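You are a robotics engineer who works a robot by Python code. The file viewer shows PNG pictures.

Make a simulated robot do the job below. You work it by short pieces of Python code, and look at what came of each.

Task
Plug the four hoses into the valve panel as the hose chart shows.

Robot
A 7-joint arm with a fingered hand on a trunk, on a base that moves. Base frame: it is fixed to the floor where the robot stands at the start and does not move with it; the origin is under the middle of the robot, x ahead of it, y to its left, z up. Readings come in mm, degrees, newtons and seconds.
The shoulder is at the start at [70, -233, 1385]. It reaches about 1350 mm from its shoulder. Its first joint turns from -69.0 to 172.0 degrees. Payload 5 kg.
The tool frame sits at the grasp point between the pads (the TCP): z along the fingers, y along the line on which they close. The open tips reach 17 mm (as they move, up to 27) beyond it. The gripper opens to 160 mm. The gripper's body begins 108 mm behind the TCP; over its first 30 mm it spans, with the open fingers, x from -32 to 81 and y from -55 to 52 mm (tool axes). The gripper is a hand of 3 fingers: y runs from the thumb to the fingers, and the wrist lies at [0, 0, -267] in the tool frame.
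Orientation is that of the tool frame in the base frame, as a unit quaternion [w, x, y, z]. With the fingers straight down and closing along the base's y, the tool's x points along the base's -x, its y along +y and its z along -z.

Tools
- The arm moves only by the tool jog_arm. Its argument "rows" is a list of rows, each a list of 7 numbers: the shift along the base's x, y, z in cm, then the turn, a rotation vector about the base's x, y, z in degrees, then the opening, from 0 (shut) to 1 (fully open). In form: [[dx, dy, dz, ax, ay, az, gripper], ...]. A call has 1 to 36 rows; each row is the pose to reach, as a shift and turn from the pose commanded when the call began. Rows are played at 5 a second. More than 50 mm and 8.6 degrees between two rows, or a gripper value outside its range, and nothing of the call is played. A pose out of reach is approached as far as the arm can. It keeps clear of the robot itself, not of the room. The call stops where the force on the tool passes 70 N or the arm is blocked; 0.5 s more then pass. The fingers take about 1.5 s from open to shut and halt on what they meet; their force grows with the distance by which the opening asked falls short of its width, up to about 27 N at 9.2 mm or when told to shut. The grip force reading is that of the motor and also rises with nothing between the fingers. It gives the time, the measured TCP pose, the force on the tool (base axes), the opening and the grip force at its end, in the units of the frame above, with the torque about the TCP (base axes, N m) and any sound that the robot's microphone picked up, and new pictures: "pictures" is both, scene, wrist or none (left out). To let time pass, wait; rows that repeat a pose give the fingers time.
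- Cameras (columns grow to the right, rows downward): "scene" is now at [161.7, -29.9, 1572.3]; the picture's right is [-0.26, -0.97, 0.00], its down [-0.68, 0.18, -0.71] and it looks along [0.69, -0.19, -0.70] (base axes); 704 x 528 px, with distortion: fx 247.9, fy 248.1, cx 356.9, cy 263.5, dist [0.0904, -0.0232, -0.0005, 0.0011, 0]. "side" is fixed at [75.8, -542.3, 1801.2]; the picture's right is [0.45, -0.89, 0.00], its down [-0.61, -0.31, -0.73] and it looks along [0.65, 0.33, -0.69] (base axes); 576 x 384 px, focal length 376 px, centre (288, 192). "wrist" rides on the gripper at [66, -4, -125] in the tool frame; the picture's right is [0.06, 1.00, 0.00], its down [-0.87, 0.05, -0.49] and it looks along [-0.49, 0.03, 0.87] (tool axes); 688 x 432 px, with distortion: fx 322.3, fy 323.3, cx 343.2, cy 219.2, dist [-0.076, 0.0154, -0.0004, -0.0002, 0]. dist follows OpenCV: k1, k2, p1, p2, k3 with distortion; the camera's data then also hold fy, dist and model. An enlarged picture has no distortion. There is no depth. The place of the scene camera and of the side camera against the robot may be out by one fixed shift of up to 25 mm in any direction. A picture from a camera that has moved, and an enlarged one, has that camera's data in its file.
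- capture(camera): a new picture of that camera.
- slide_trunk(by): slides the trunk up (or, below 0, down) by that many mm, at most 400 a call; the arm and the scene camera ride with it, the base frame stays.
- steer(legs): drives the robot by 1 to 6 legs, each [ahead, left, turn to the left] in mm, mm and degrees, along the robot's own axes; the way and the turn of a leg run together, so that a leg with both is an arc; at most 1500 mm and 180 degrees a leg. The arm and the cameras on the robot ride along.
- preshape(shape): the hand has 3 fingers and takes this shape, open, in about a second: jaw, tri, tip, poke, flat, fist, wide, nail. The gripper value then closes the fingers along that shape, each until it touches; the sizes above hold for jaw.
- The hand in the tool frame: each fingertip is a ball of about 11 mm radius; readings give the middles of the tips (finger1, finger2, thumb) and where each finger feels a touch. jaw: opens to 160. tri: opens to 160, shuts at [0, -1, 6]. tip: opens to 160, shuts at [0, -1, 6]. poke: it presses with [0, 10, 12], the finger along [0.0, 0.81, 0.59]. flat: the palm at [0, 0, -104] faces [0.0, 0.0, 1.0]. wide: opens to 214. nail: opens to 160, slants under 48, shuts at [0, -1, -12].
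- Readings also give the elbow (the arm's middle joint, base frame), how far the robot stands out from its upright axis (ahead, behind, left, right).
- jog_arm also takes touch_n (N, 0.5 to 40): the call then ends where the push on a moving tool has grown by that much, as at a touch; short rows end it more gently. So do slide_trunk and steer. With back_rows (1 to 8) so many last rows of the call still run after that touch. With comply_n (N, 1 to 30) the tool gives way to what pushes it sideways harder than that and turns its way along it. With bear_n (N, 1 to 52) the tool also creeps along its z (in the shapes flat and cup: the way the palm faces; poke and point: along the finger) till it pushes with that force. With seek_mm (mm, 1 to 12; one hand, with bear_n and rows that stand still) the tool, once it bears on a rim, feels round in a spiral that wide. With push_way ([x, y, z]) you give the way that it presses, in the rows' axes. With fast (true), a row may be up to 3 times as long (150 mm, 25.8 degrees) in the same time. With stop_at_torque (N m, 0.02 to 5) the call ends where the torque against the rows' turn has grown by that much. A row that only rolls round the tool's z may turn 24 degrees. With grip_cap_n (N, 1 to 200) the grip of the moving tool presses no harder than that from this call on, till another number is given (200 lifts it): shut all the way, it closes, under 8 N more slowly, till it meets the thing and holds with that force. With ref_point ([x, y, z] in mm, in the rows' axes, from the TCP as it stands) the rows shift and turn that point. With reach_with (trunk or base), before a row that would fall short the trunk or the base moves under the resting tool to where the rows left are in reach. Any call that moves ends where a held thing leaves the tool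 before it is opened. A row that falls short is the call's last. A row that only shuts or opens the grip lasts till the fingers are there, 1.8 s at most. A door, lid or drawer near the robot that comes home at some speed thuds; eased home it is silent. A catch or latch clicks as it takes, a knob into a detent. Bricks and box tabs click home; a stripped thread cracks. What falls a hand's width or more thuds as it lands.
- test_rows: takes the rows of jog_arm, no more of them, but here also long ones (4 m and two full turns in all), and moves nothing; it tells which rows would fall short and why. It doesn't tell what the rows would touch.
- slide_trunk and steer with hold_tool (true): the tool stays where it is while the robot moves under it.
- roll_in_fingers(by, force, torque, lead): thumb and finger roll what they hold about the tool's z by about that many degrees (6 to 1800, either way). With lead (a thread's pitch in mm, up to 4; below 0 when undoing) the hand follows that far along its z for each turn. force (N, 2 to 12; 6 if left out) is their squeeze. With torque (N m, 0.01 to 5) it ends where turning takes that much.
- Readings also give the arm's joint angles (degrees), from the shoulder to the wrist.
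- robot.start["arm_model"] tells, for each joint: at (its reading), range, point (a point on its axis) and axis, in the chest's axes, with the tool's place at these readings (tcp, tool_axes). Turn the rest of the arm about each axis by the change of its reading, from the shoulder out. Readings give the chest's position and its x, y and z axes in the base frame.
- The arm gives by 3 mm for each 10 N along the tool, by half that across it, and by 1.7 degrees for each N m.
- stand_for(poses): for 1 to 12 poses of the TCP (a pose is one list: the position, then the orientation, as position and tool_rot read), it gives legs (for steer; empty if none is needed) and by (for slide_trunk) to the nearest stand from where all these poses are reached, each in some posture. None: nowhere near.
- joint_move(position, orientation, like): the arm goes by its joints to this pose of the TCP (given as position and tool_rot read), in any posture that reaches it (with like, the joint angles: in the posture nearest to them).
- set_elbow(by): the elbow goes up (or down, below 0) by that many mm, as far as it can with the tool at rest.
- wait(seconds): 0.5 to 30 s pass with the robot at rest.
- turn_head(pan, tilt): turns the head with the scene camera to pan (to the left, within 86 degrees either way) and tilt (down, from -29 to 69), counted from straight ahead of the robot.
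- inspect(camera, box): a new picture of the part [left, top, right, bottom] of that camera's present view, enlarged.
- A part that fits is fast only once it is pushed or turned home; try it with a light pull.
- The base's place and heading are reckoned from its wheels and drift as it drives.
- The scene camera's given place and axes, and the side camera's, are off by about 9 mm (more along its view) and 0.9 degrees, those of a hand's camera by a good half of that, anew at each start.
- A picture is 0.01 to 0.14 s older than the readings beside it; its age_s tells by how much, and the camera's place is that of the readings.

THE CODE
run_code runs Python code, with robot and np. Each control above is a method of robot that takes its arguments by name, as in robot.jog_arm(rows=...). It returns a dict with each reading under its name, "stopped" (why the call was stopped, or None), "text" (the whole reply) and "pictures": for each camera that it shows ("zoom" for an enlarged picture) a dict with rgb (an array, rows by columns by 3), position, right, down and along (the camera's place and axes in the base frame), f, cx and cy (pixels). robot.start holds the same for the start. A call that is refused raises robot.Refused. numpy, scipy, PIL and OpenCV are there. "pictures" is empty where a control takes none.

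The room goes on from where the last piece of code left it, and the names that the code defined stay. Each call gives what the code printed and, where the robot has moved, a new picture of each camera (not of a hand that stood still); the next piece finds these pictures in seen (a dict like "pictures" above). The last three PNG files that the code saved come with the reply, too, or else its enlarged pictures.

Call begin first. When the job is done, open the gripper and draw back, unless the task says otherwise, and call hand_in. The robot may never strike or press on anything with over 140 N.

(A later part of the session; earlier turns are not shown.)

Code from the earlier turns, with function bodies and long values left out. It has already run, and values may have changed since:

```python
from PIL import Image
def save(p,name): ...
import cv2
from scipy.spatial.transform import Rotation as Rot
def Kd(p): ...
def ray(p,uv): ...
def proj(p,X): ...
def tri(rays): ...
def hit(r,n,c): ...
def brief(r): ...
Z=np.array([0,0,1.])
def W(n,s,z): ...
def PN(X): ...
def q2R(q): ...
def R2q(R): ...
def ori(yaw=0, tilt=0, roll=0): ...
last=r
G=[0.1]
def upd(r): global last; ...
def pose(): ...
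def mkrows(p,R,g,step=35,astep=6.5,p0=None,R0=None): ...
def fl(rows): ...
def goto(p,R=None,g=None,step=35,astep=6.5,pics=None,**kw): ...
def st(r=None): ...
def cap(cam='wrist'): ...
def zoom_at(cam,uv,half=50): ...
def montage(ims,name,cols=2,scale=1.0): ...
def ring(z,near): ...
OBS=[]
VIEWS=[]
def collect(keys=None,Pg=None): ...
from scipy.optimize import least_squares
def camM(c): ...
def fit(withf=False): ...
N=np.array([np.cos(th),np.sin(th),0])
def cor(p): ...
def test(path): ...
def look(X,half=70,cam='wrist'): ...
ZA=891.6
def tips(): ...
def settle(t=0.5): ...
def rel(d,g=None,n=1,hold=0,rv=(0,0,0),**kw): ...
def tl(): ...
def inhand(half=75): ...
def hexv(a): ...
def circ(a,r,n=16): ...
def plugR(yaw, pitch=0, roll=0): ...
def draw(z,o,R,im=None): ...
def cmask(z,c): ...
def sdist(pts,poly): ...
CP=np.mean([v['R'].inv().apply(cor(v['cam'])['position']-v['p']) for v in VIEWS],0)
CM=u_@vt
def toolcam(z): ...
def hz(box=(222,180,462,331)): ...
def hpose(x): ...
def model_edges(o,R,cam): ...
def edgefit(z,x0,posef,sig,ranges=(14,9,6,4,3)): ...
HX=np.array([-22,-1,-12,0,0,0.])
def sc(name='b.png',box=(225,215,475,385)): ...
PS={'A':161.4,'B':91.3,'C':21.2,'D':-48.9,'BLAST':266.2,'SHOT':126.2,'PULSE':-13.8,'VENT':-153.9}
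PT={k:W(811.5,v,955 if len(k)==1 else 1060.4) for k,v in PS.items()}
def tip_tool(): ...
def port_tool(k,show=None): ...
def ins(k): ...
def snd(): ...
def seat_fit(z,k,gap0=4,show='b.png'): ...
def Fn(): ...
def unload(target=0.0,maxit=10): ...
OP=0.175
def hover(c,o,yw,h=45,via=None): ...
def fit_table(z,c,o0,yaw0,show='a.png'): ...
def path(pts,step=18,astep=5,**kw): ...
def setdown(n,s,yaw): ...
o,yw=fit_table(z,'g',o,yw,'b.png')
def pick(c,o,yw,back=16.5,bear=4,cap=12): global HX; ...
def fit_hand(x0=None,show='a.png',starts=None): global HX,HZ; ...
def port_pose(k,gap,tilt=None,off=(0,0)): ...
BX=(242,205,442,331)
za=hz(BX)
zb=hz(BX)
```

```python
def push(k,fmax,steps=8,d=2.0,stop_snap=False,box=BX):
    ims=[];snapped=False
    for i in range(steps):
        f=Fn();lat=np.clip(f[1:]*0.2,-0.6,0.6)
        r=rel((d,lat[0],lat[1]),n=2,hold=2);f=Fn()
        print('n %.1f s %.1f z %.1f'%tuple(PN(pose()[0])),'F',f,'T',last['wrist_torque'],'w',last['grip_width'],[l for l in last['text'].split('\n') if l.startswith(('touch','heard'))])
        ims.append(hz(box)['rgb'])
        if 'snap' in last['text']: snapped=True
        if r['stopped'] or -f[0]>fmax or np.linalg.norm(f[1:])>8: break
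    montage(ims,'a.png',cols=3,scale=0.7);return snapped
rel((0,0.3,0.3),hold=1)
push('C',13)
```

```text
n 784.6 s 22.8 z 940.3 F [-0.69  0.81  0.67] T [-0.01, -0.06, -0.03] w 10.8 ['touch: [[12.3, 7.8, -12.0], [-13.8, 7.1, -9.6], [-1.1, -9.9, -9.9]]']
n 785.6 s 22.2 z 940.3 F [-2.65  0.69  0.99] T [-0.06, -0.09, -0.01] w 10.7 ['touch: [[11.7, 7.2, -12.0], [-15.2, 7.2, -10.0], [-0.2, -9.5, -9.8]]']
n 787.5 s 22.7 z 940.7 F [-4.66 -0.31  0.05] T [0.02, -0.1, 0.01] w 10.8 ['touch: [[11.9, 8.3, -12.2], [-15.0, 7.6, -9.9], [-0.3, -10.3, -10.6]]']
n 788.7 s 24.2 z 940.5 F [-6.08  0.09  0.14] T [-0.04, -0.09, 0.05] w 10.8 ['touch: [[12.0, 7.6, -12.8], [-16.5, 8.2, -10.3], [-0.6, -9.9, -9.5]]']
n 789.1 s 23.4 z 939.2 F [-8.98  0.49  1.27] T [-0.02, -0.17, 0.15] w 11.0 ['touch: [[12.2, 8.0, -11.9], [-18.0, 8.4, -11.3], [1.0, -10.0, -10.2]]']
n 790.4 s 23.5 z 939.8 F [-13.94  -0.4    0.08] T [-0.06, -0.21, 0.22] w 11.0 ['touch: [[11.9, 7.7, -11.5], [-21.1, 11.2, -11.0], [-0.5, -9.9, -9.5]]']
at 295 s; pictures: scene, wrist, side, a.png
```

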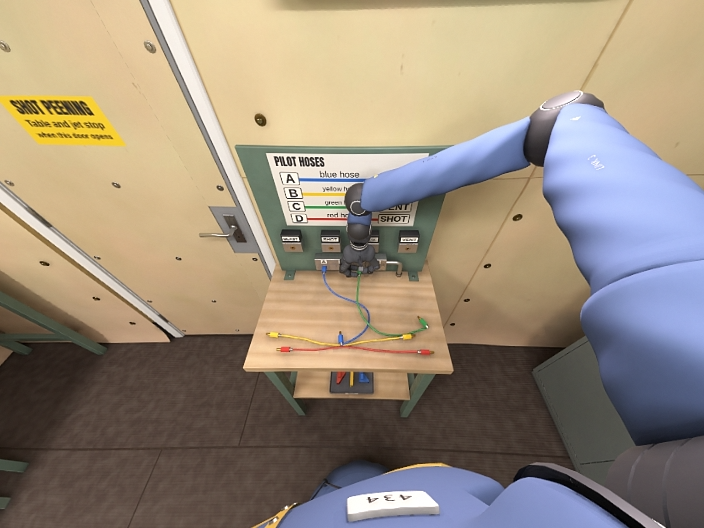

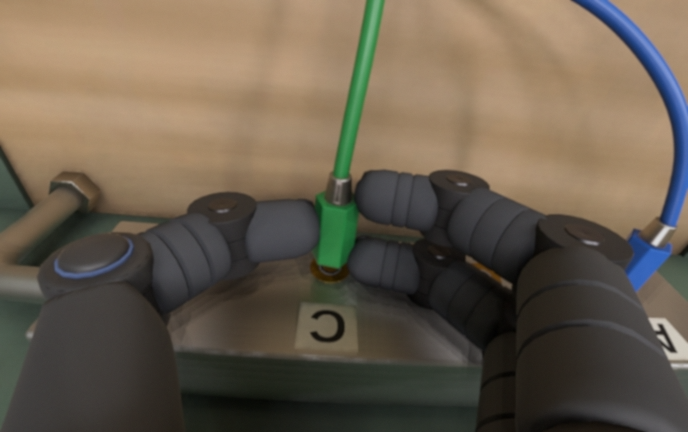

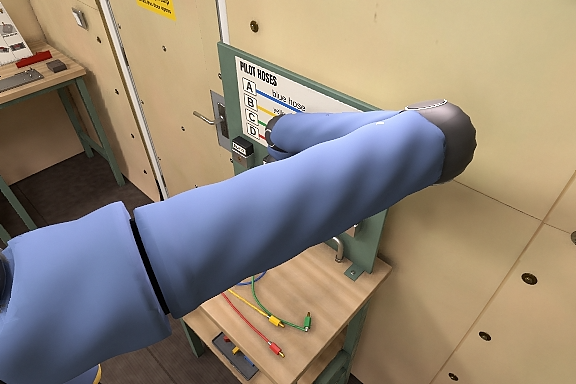

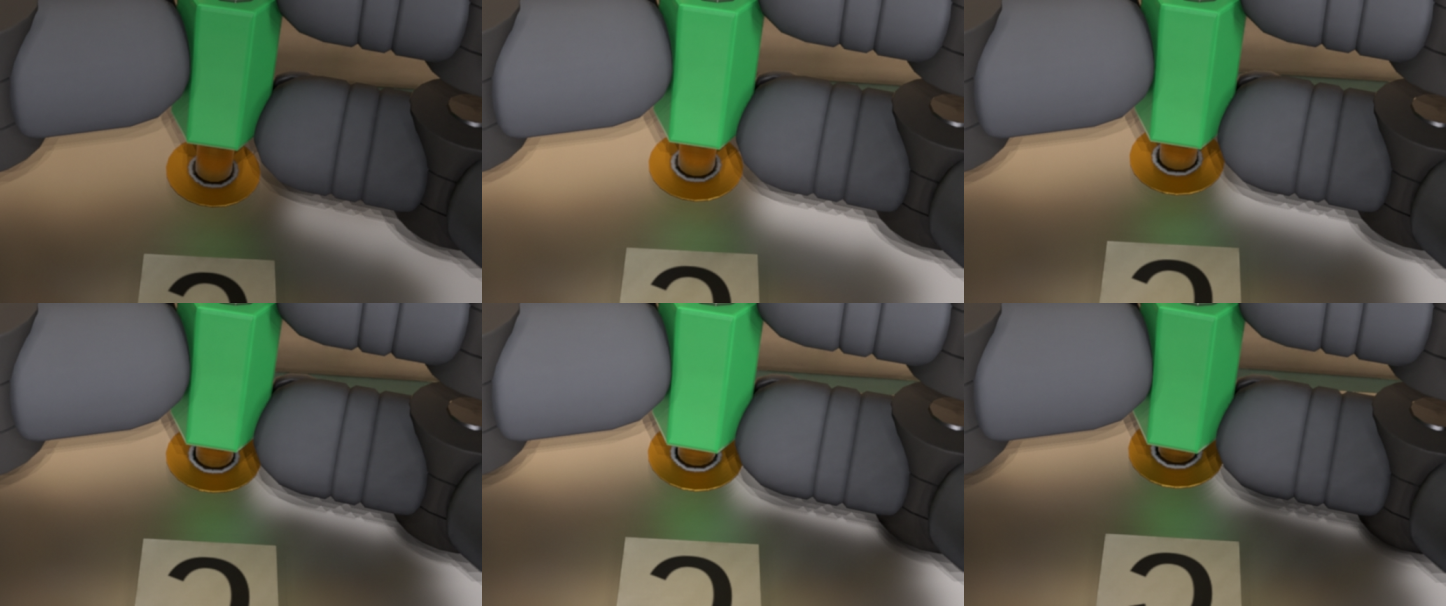

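```python
rel((-3,0,0),n=2,hold=2);st()
za=hz(BX)
rel((0,0,0),g=0.165,hold=3);snd();settle(1);st();tl()
zb=hz(BX);zc=hz()
montage([za['rgb'],zb['rgb'],zc['rgb']],'a.png')
```

```text
t 296.2 nsz [790.08  23.53 939.9 ] F(nsz) [-8.13 -0.72  0.36] T [-0.07, -0.13, 0.2] w 10.9 gf 11.4 q [90.5, 34.4, -118.0, 100.6, -61.4, -12.2, 79.1] elb [550.6, -523.0, 1498.7] None
t 300.6 nsz [789.64  22.88 941.2 ] F(nsz) [-1.94  0.93  0.21] T [-0.02, -0.02, 0.08] w 26.1 gf 0.1 q [90.6, 34.5, -118.0, 100.8, -61.4, -12.3, 78.8] elb [553.2, -521.5, 1500.4] None
['fingertips: [[15.4, 24.3, -11.6], [-15.4, 22.8, -11.9], [-0.6, -24.9, -12.9]]', 'touch: [-, [-24.3, 22.8, -11.5], -]']
at 301 s; pictures: scene, wrist, side, a.png
```

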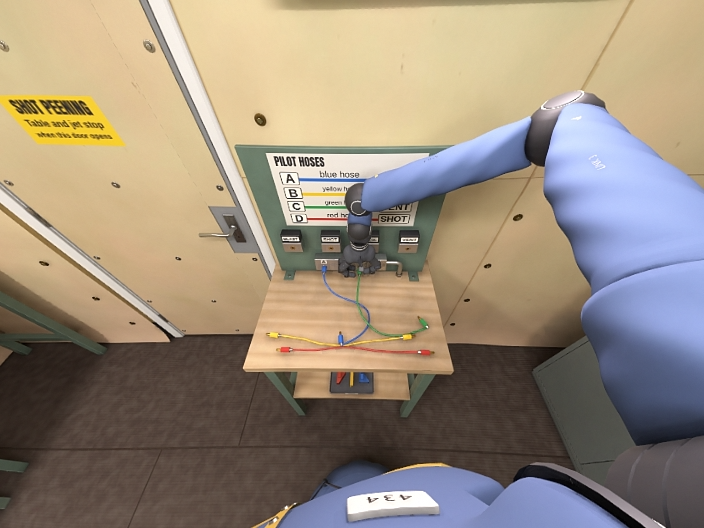

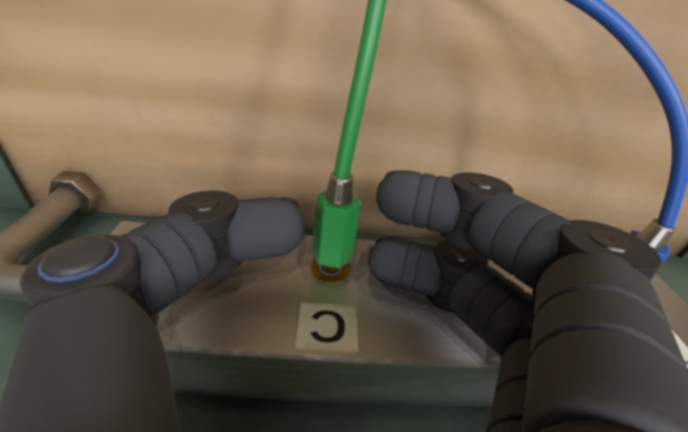

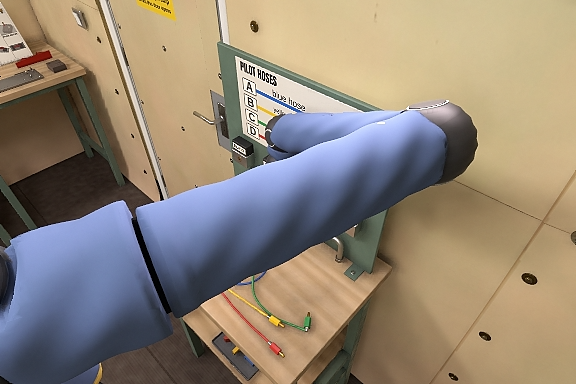

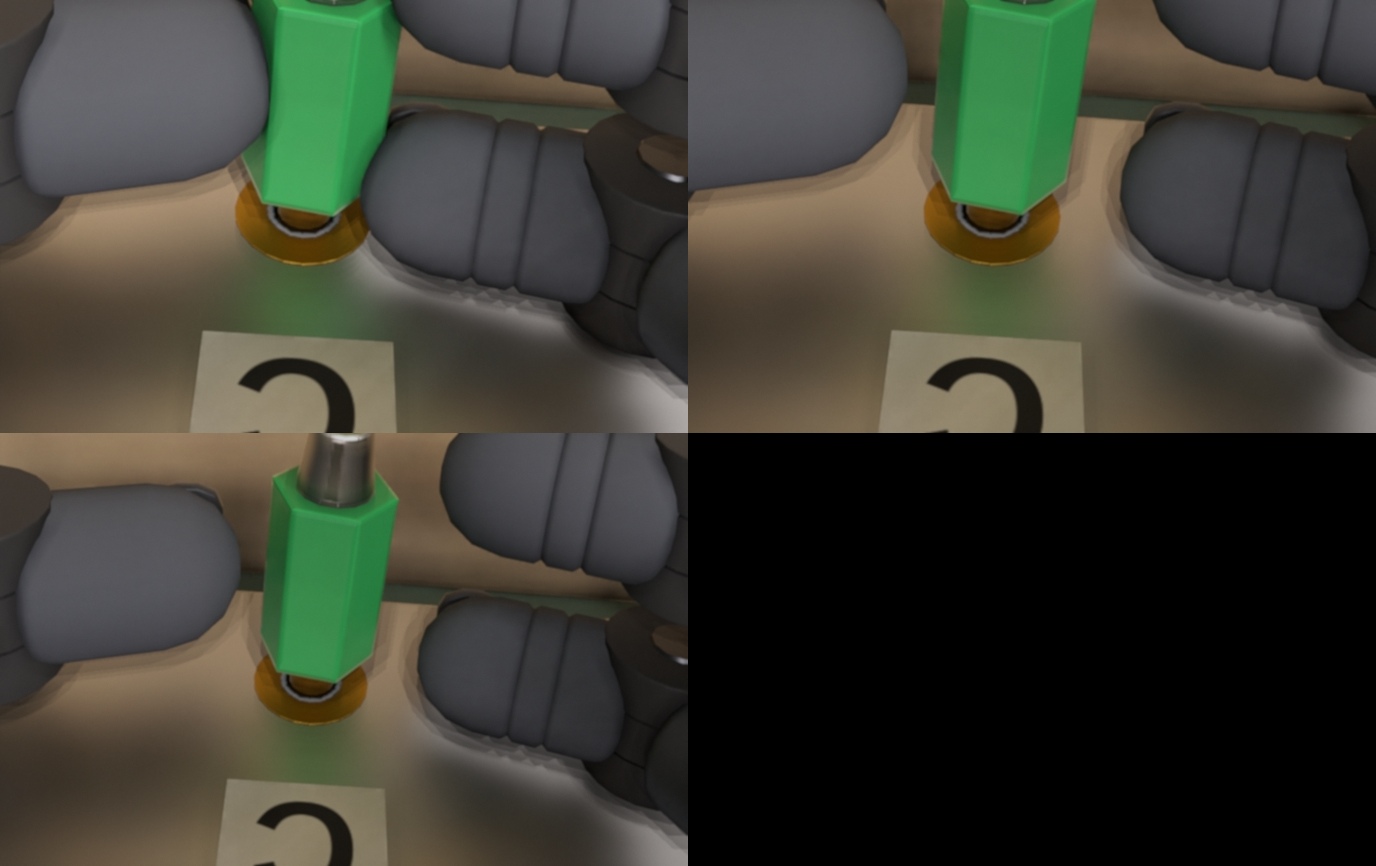

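```python
def home(k,n0,ds=0.6,dz=0):
    rel((-5,0,0),n=2)
    goto(W(n0,PS[k]+ds,PT[k][2]-15.7+dz),ori(0,4),step=5,astep=2);settle();st();z0=hz()
    rel((0,0,0),g=0,hold=3,grip_cap_n=12);settle();st();tl();z1=hz()
    montage([z0['rgb'],z1['rgb']],'b.png')
    return push(k,19,steps=10,d=2.5)
home('C',773.5)
```

```text
t 302.9 nsz [772.92  20.92 937.7 ] F(nsz) [-0.2  -0.37 -0.15] T [-0.01, -0.02, -0.01] w 25.4 gf 0.0 q [89.9, 34.7, -117.0, 100.7, -62.7, -9.3, 81.4] elb [550.0, -523.9, 1497.0] None
t 305.3 nsz [772.88  20.7  937.8 ] F(nsz) [-0.1  -0.28  0.02] T [0.03, -0.04, -0.04] w 6.5 gf 11.9 q [89.9, 34.7, -117.0, 100.7, -62.7, -9.4, 81.5] elb [550.0, -523.9, 1497.0] None
['fingertips: [[14.0, 6.9, -10.7], [-14.6, 16.0, -12.0], [-0.3, -17.8, -13.4]]', 'touch: [[6.5, 2.3, -9.4], [-15.4, 7.4, -12.3], [-4.1, -10.3, -10.7]]']
n 774.9 s 22.1 z 938.5 F [-4.28  0.02  0.27] T [-0.03, -0.05, -0.07] w 5.9 ['touch: [[7.3, 2.1, -10.0], [-15.9, 8.3, -12.3], [-2.5, -10.0, -10.8]]']
n 775.2 s 22.6 z 938.9 F [-8.87 -0.06  0.4 ] T [-0.02, -0.12, -0.07] w 5.8 ['touch: [[8.2, 2.1, -10.5], [-16.1, 6.9, -12.0], [-3.3, -9.6, -11.3]]']
n 777.0 s 20.6 z 938.0 F [-14.17  -0.24   1.21] T [0.0, -0.18, -0.05] w 5.9 ['touch: [[7.7, 2.3, -10.2], [-16.2, 6.8, -12.9], [-2.4, -10.4, -11.5]]']
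n 777.4 s 20.8 z 938.2 F [-20.24   0.32   1.15] T [-0.08, -0.24, -0.07] w 5.9 ['touch: [[7.8, 1.8, -10.8], [-16.0, 6.3, -12.9], [-2.5, -10.2, -11.4]]']
at 309 s; pictures: scene, wrist, side, b.png, a.png
```

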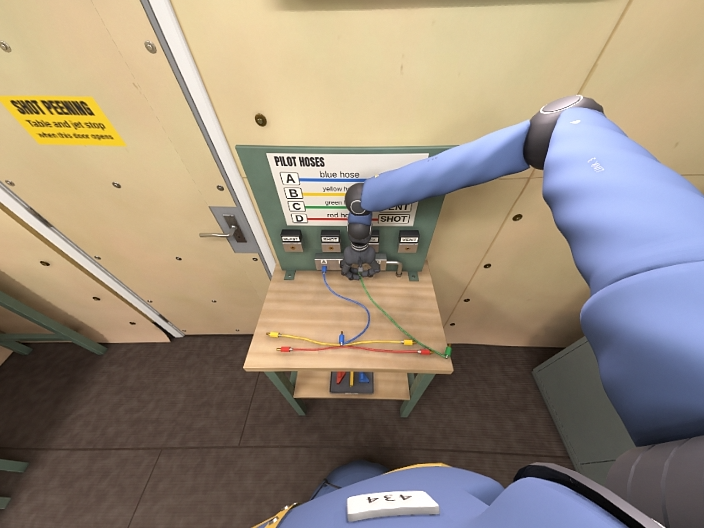

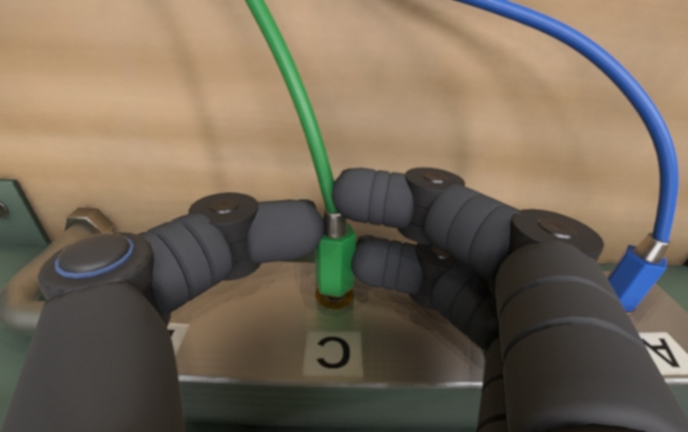

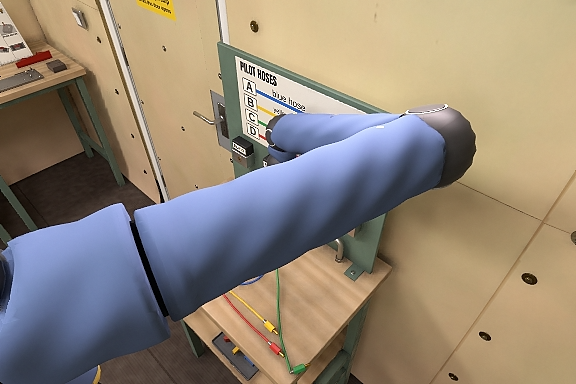

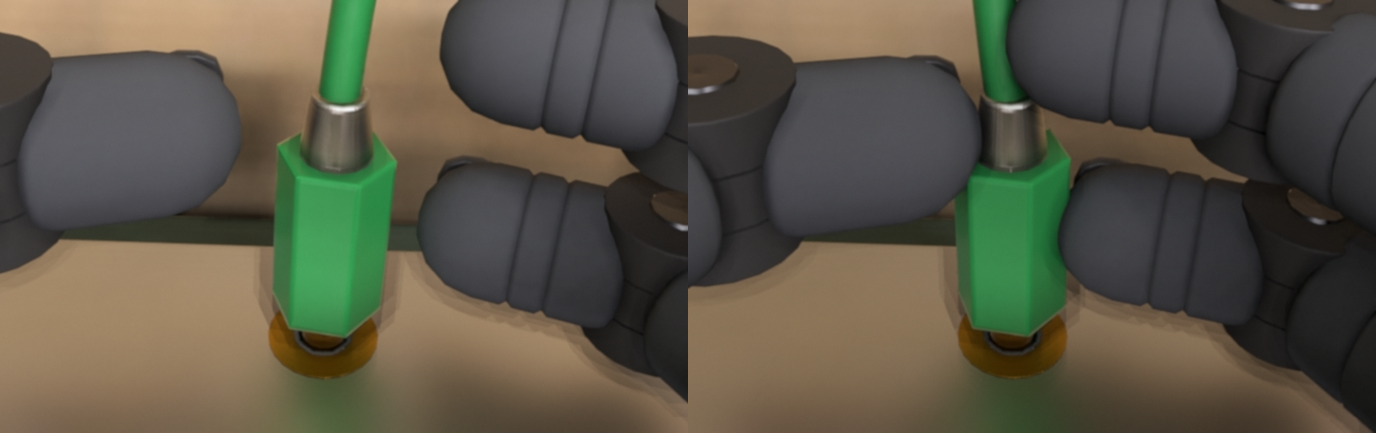

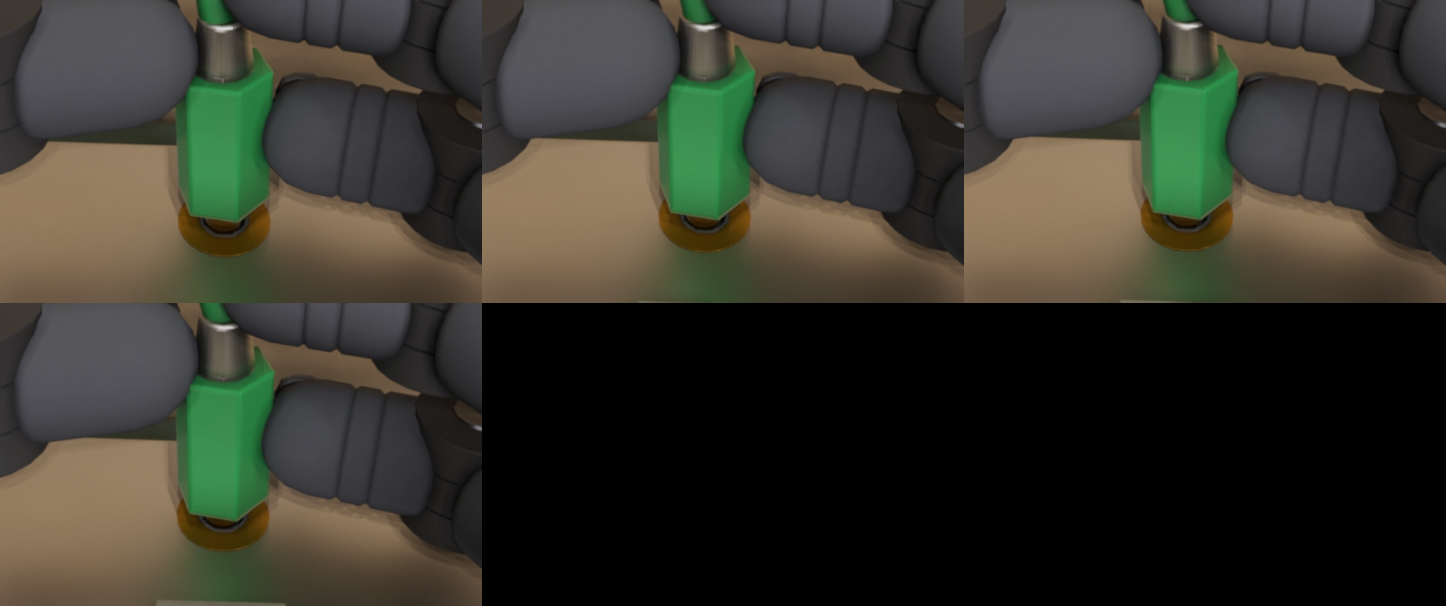

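```python
z=robot.inspect(camera='scene',box=[390,315,480,382])['pictures']['zoom'];save(z,'b.png')
def push(k,fmax,steps=8,d=2.0,box=BX,after=2):
    ims=[];snapped=False
    for i in range(steps):
        f=Fn();lat=np.clip(f[1:]*0.2,-0.6,0.6)
        r=rel((d,lat[0],lat[1]),n=2,hold=2);f=Fn()
        print('n %.1f s %.1f z %.1f'%tuple(PN(pose()[0])),'F',f,'T',last['wrist_torque'],'w',last['grip_width'],[l for l in last['text'].split('\n') if l.startswith(('touch','heard'))])
        ims.append(hz(box)['rgb'])
        if 'snap' in last['text']: snapped=True
        if r['stopped'] or -f[0]>fmax or np.linalg.norm(f[1:])>8 or (snapped and -f[0]>17): break
    montage(ims,'a.png',cols=3,scale=0.7);return snapped
push('C',30,steps=6,d=2)
```

```text
n 777.8 s 22.0 z 938.8 F [-26.78   0.86   1.96] T [-0.12, -0.31, -0.11] w 5.9 ['touch: [[9.5, 2.0, -11.1], [-15.9, 8.8, -13.2], [-2.1, -9.5, -11.2]]']
n 778.1 s 21.0 z 937.9 F [-28.46   0.13   2.79] T [-0.09, -0.36, -0.13] w 6.0 ['touch: [[8.3, 2.0, -11.5], [-15.3, 6.7, -13.6], [-1.7, -10.1, -11.4]]']
n 782.3 s 21.4 z 939.4 F [-21.71   1.27   1.47] T [-0.05, -0.18, -0.11] w 6.3 ['touch: [[8.6, 1.2, -10.9], [-15.1, 7.8, -13.4], [-1.6, -9.1, -10.7]]', 'heard: snap']
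at 312 s; pictures: scene, wrist, side, b.png, a.png
```

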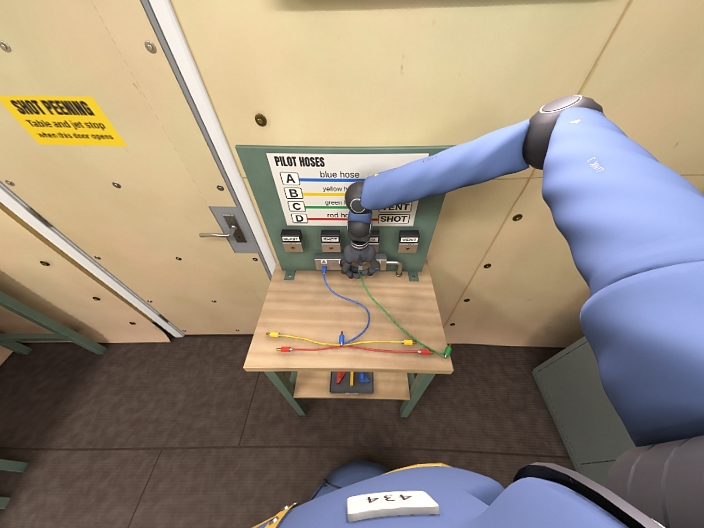

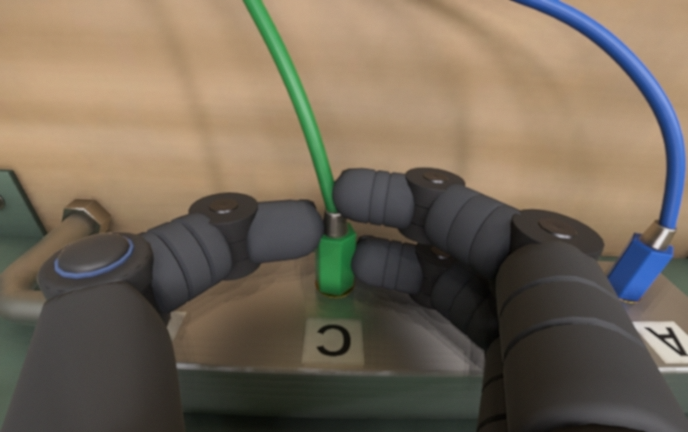

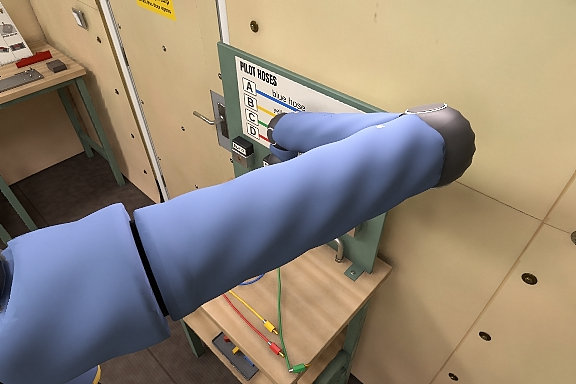

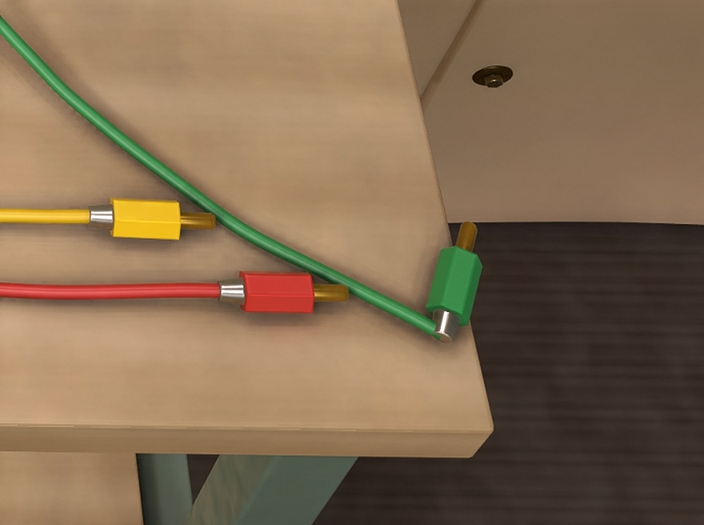

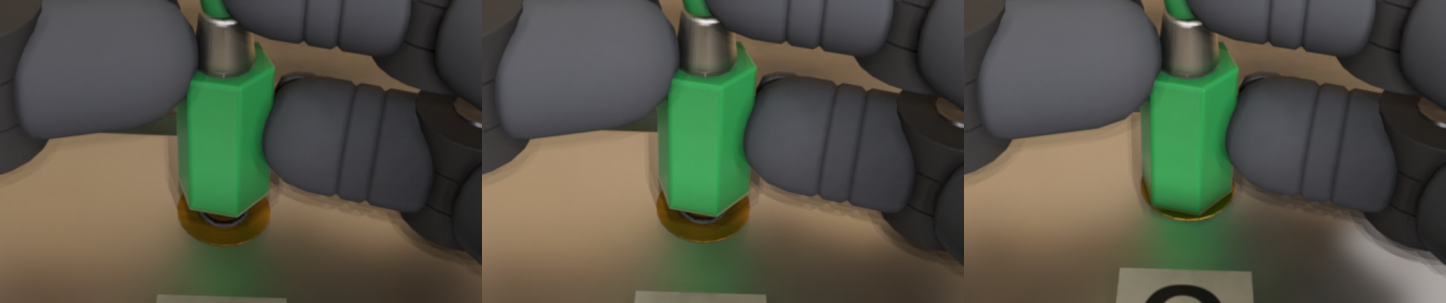

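```python
def finish(k):
    unload(3);za=hz(BX)
    rel((1,0,0),hold=1)
    rel((0,0,0),g=0.1,hold=2);rel((0,0,0),g=0.165,hold=2);snd()
    rel((-4,0,0),n=2);rel((0,0,25),n=4);settle();st()
    z=look(PT[k]-15*N,75);montage([za['rgb'],z['rgb']],'a.png')
    rel((-30,0,60),n=4);snd()
finish('C');sc('b.png',(225,215,495,400))
```

```text
t 315.4 nsz [780.05  21.85 940.5 ] F(nsz) [5.42 0.13 0.4 ] T [0.03, 0.08, -0.02] w 5.6 gf 11.9 q [89.8, 34.7, -116.5, 100.0, -63.1, -9.0, 80.8] elb [549.8, -521.6, 1495.7] None
t 321.0 nsz [777.26  20.   964.2 ] F(nsz) [ 0.12 -0.54  0.01] T [-0.01, 0.01, 0.03] w 25.9 gf 0.1 q [91.2, 35.5, -115.5, 101.8, -64.9, -8.4, 81.8] elb [547.7, -530.3, 1508.4] None
at 322 s; pictures: scene, wrist, side, a.png, b.png
```

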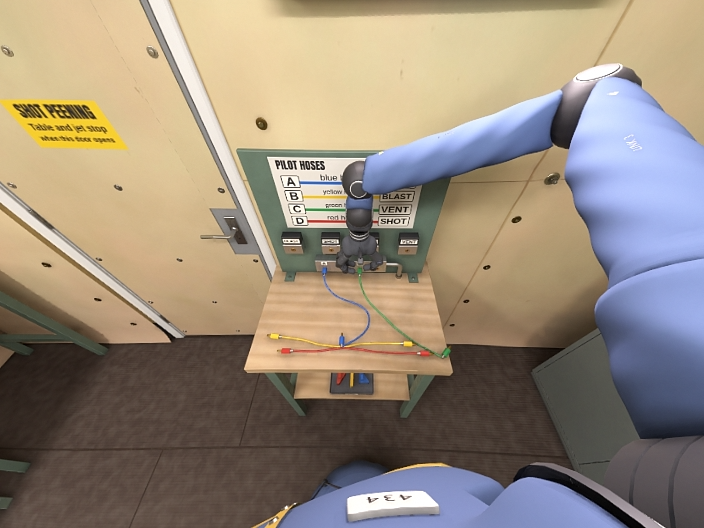

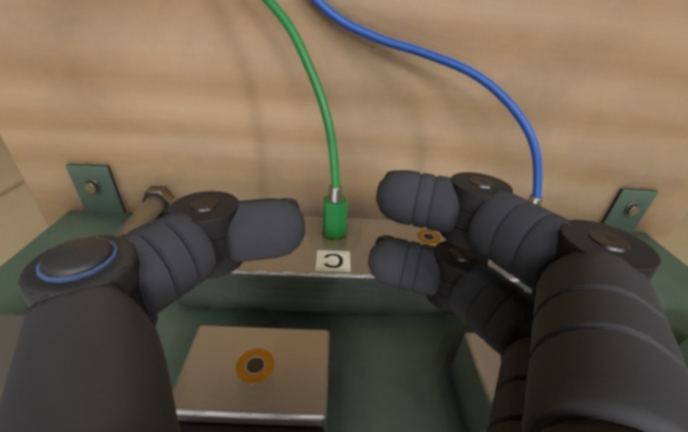

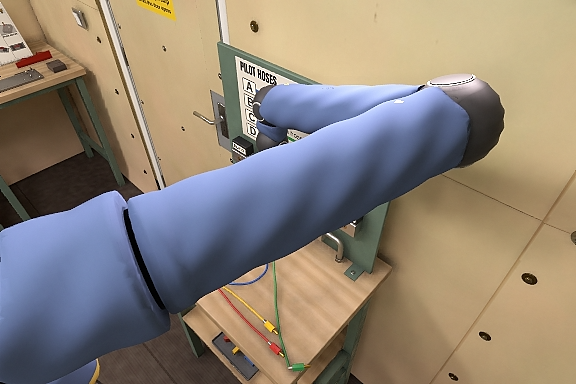

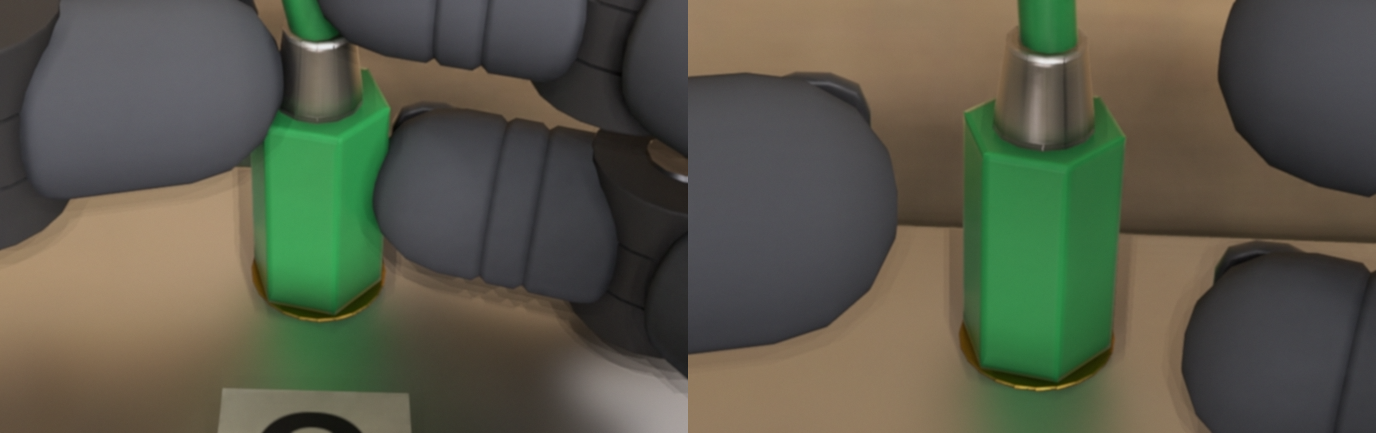

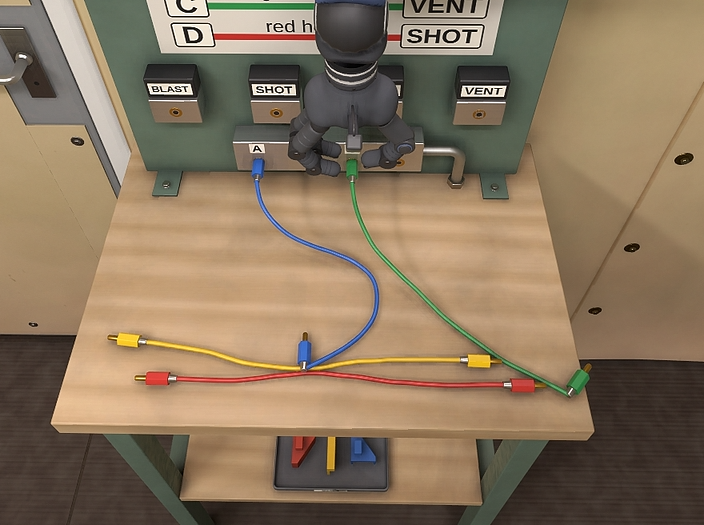

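```python
goto(W(640,30,1120),ori(0,5),step=25);st()
r=upd(robot.turn_head(pan=50,tilt=55));save(r['pictures']['scene'],'a.png')
```

```text
t 323.9 nsz [ 638.61   28.23 1119.2 ] F(nsz) [-0.36 -0.21 -0.3 ] T [0.01, -0.02, 0.02] w 26.0 gf 0.0 q [103.7, 35.8, -113.9, 125.4, -72.3, -5.2, 103.4] elb [536.4, -530.6, 1623.1] None
at 326 s; pictures: scene, wrist, side, a.png
```

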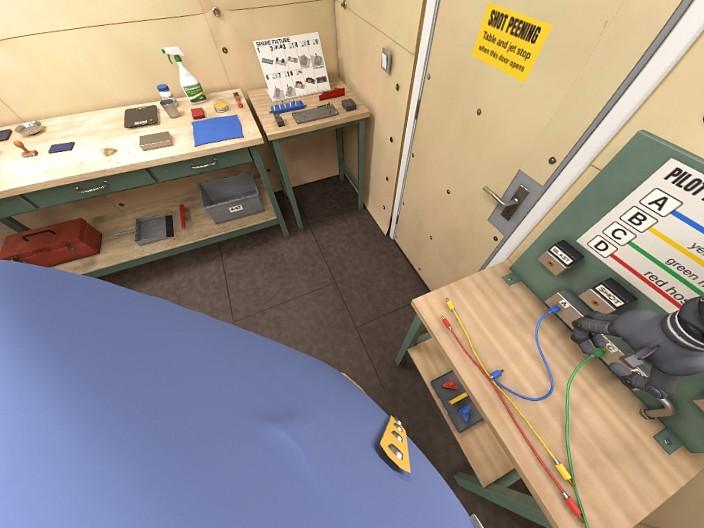

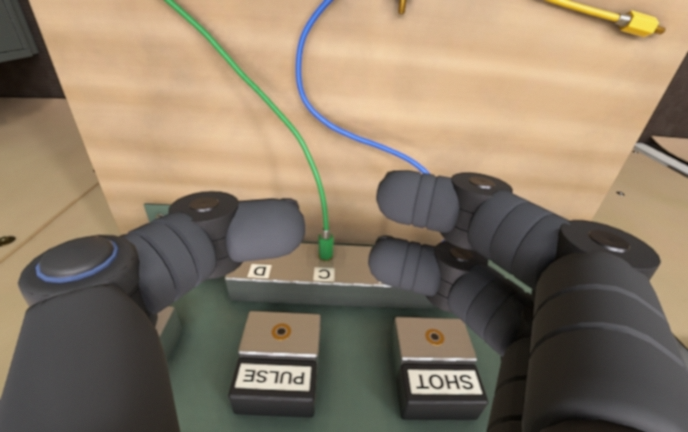

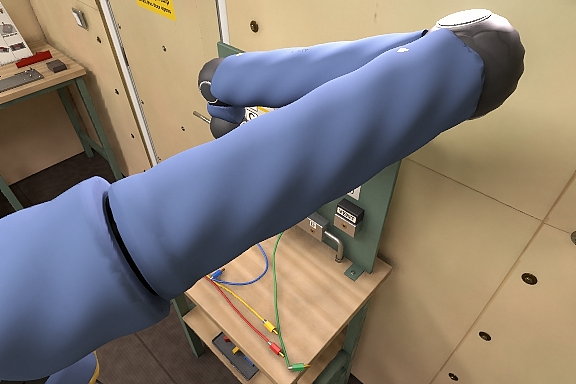

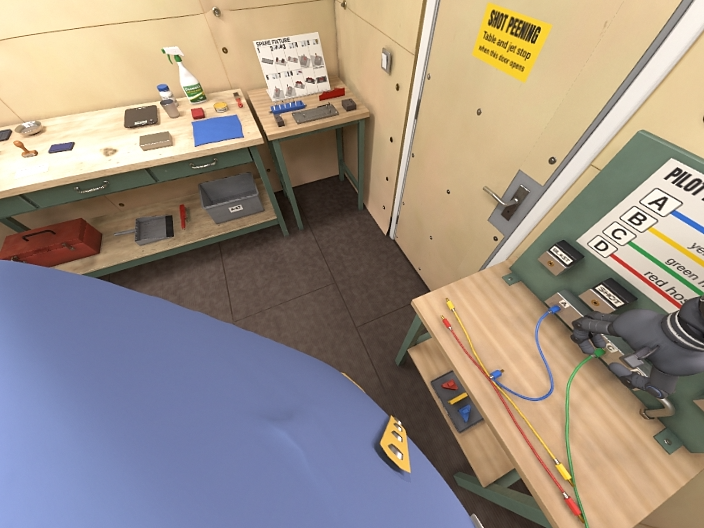

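```python
upd(robot.steer(legs=[[-30,270,0]]));st();print(last['robot x, y, heading'])
upd(robot.turn_head(pan=-30,tilt=46))
OBS0,VIEWS0=OBS,VIEWS;OBS=[];VIEWS=[]
free={k:PT[k] for k in ['BLAST','SHOT','PULSE','VENT','B','D']}
for (n_,s_,z_,yaw,tilt) in [(670,200,1080,0,8),(680,90,1040,0,8),(680,-20,1080,0,8),(680,-110,1050,0,8),(620,50,1120,0,10)]:
    r=goto(W(n_,s_,z_),ori(yaw,tilt),g=1.0);settle();st();collect(Pg=free)
```

```text
t 328.0 nsz [ 536.07  279.26 1120.2 ] F(nsz) [-0.21  0.36  0.3 ] T [-0.02, -0.02, -0.01] w 26.0 gf 0.1 q [103.7, 35.7, -113.9, 125.3, -72.4, -5.0, 103.4] elb [503.7, -264.7, 1624.5] None
[-27.9, 266.9, 0.1]
t 332.0 nsz [ 669.16  200.04 1079.7 ] F(nsz) [ 0.26 -0.2  -0.06] T [-0.01, -0.01, 0.0] w 159.5 gf 0.1 q [102.1, 43.6, -117.9, 112.6, -67.8, -7.4, 83.0] elb [467.4, -327.0, 1597.3] None
seen ['BLAST', 'SHOT', 'B']
t 334.4 nsz [ 680.44   90.21 1042.1 ] F(nsz) [ 0.03  0.35 -0.07] T [0.03, -0.01, 0.0] w 159.9 gf 0.0 q [100.1, 53.8, -120.8, 112.3, -64.4, -11.1, 72.4] elb [393.9, -400.3, 1576.1] None
seen ['SHOT', 'B', 'D']
t 336.2 nsz [ 680.01  -19.81 1079.  ] F(nsz) [-0.03  0.39  0.08] T [0.04, 0.03, 0.02] w 159.9 gf 0.2 q [103.9, 65.4, -120.5, 113.4, -67.8, -9.3, 62.1] elb [302.5, -463.0, 1580.1] None
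seen ['PULSE', 'B', 'D']
t 337.7 nsz [ 679.54 -110.77 1049.5 ] F(nsz) [-0.26 -0.08 -0.06] T [-0.01, 0.02, 0.02] w 159.9 gf 0.1 q [101.7, 72.9, -120.4, 109.7, -66.0, -9.5, 51.1] elb [235.1, -496.0, 1554.2] None
seen ['PULSE', 'VENT', 'D']
t 339.8 nsz [ 620.72   50.31 1121.2 ] F(nsz) [0.02 0.19 0.23] T [0.0, 0.02, 0.01] w 159.9 gf 0.0 q [105.8, 61.7, -118.1, 123.9, -72.3, -11.6, 75.5] elb [331.2, -449.1, 1600.5] None
seen ['SHOT', 'PULSE', 'B', 'D']
at 340 s; pictures: scene, wrist, side, 571_zoom.png, 572_zoom.png, 573_zoom.png
```

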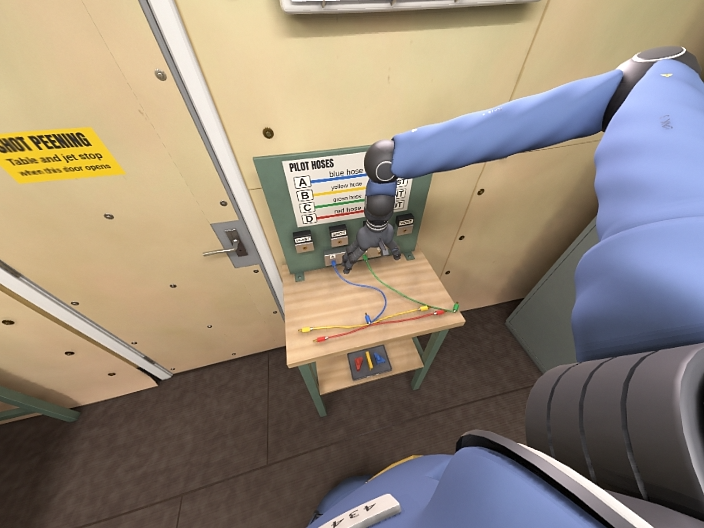

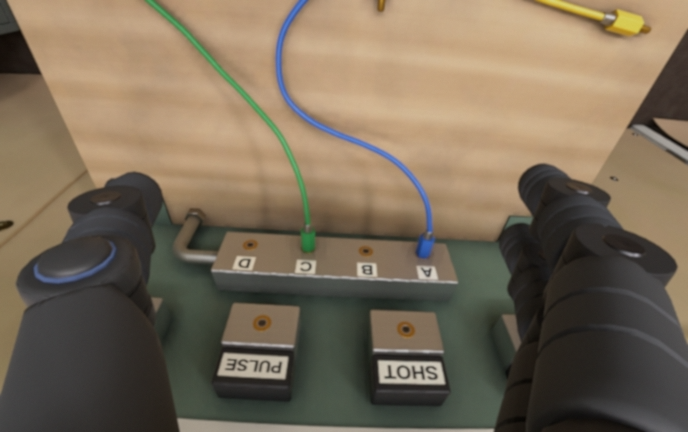

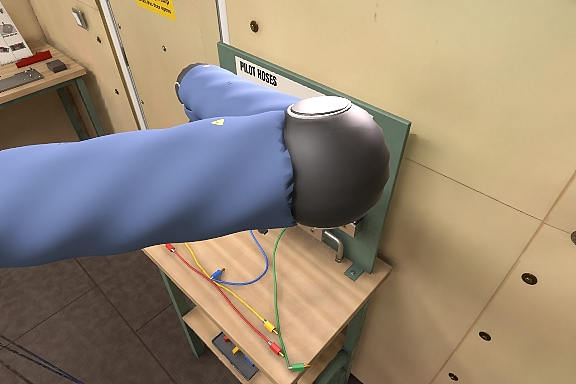

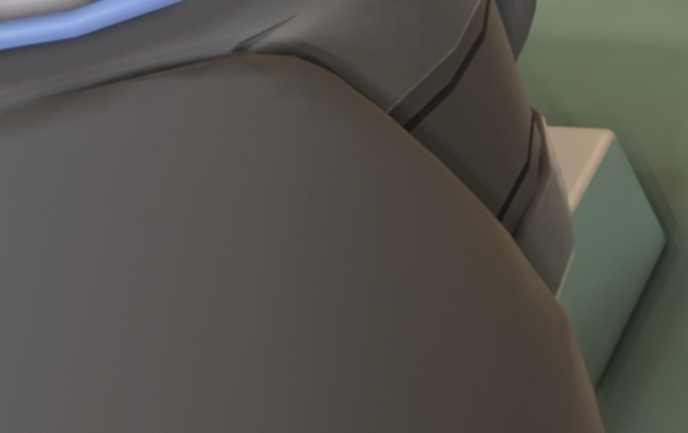

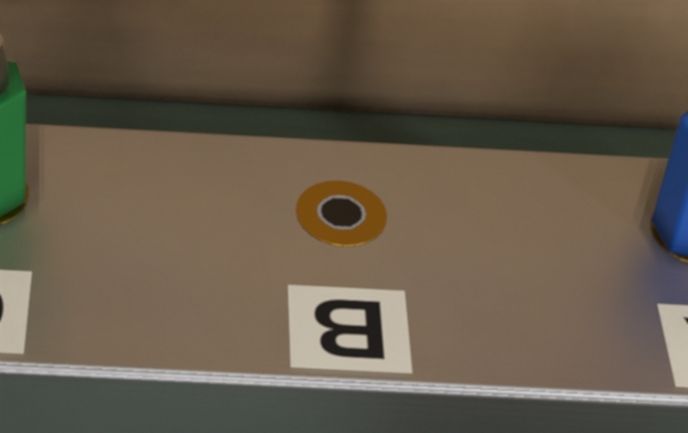

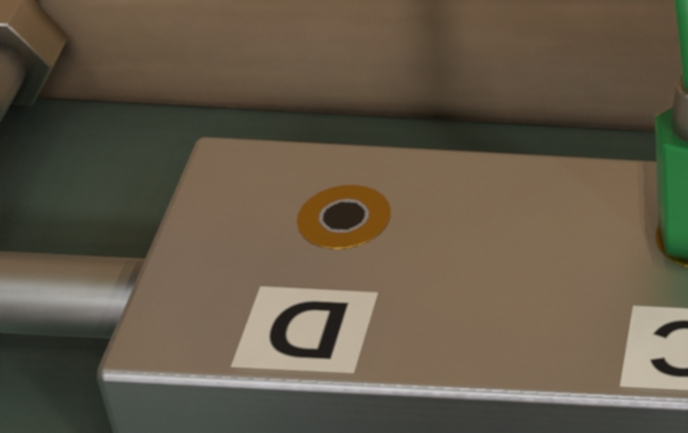

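```python
def moved(x,X):
    c=W(811.5,56,0);return Rot.from_euler('z',np.radians(x[3])).apply(X-c)+c+W(*x[:3])
def res(x):
    out=[]
    for o_ in OBS:
        c=cor(VIEWS[o_['v']]['cam']);pc=camM(c)@(moved(x,PT[o_['k']])-c['position'])
        out+=list((pc[:2]/pc[2]-o_['xy'])*pc[2])
    return np.array(out)
s_=least_squares(res,np.zeros(4));print(s_.x,np.sqrt(np.mean(s_.fun**2)))
PT={k:moved(s_.x,v) for k,v in PT.items()};PS={k:PN(v)[1] for k,v in PT.items()}
for k in PT: print(k,PN(PT[k]))
G[0]=OP
test([(W(520,-220,1030),ori(-20,0)),(W(500,-250,940),ori(-20,0))])
test([(W(520,-220,1030),ori(70,0)),(W(500,-250,940),ori(155,0)),(W(500,-250,880),ori(155,0))])
test([(W(540,-120,1030),ori(-70,0)),(W(540,-120,880),ori(-130,0))])
goto(W(520,-220,1040),ori(-20,0));goto(W(505,-245,960),ori(-20,0));settle();st()
z=look(W(505,-255,ZA),130);save(z,'a.png');zg=z
```

```text
[0.36 0.53 1.3  0.12] 0.6450978562809127
A [811.64 161.93 956.3 ]
B [811.79  91.83 956.3 ]
C [811.93  21.73 956.3 ]
D [812.08 -48.37 956.3 ]
BLAST [ 811.42  266.73 1061.7 ]
SHOT [ 811.71  126.73 1061.7 ]
PULSE [ 812.01  -13.27 1061.7 ]
VENT [ 812.3  -153.37 1061.7 ]
every row is in reach
fingertips at the last pose, as now bent (base frame): [[451.0, -298.0, 932.0], [475.0, -316.0, 933.0], [355.0, -453.0, 934.0]]
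every row is in reach
fingertips at the last pose, as now bent (base frame): [[361.0, -457.0, 872.0], [339.0, -437.0, 873.0], [471.0, -310.0, 874.0]]
every row is in reach
fingertips at the last pose, as now bent (base frame): [[546.0, -332.0, 872.0], [521.0, -349.0, 873.0], [433.0, -189.0, 874.0]]
t 343.7 nsz [ 503.4  -246.17  959.4 ] F(nsz) [-0.07  0.04 -0.12] T [-0.02, -0.01, -0.01] w 28.9 gf 0.1 q [94.3, 90.8, -122.8, 115.0, -64.0, -11.8, 57.9] elb [66.4, -528.8, 1516.4] None
at 344 s; pictures: scene, wrist, side, a.png
```

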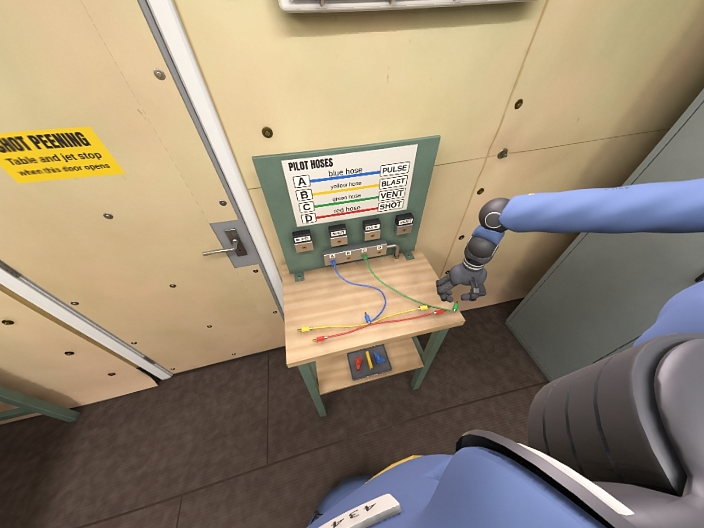

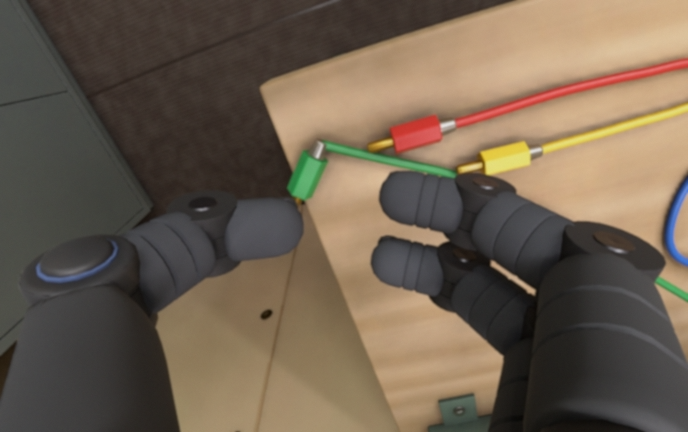

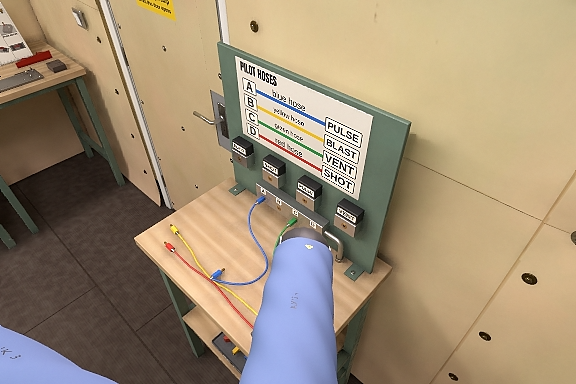

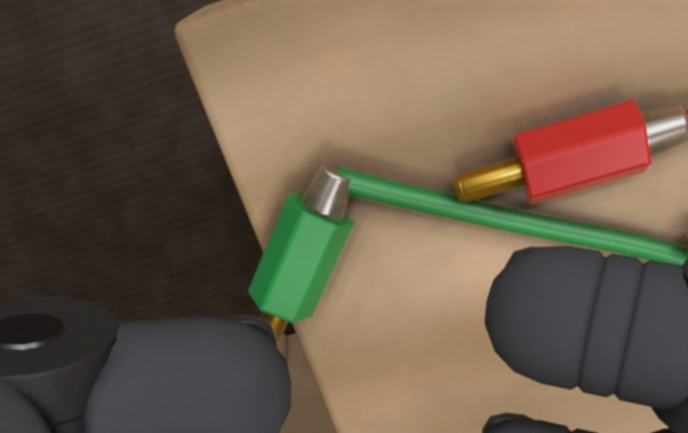

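```python
def foot(z,o,yw,back=16.5,rev=False,opn=28,im=None):
    im=z['rgb'].copy() if im is None else im
    t=o+plugR(yw).apply([-back,0,0]);R=ori(yw+(180 if rev else 0),0)
    for x,sg in((15,1),(-15,1),(0,-1)):
        pts=np.concatenate([np.c_[x+10.5*np.cos(a),sg*y+10.5*np.sin(a),0*a] for y in(opn/2+10.5,opn/2+31) for a in [np.linspace(0,6.28,20)]])
        P=t+R.apply(pts);P[:,2]=ZA-3
        h=cv2.convexHull(proj(z,P).astype(np.float32));cv2.polylines(im,[(h*8).astype(np.int32)],True,(0,255,255),1,cv2.LINE_AA,3)
    return im
ZA=892.2
o,yw=fit_table(zg,'g',hit(ray(zg,(280,310)),Z,ZA),-42,None)
Image.fromarray(foot(zg,o,yw,15.5,im=draw(zg,o,plugR(yw)))).save('a.png')
for uv in [(335,178),(460,208),(680,252),(178,28),(340,430)]: print(PN(hit(ray(zg,uv),Z,ZA-3)))
```

```text
plug g front [ 520.1  -278.41  892.2 ] yaw -42.5 roll 0.3 res 0.40 n 76
[ 494.19 -254.66  889.2 ]
[ 510.33 -227.8   889.2 ]
[ 537.95 -177.57  889.2 ]
[ 452.19 -276.8   889.2 ]
[ 563.01 -276.93  889.2 ]
at 344 s; pictures: a.png
```

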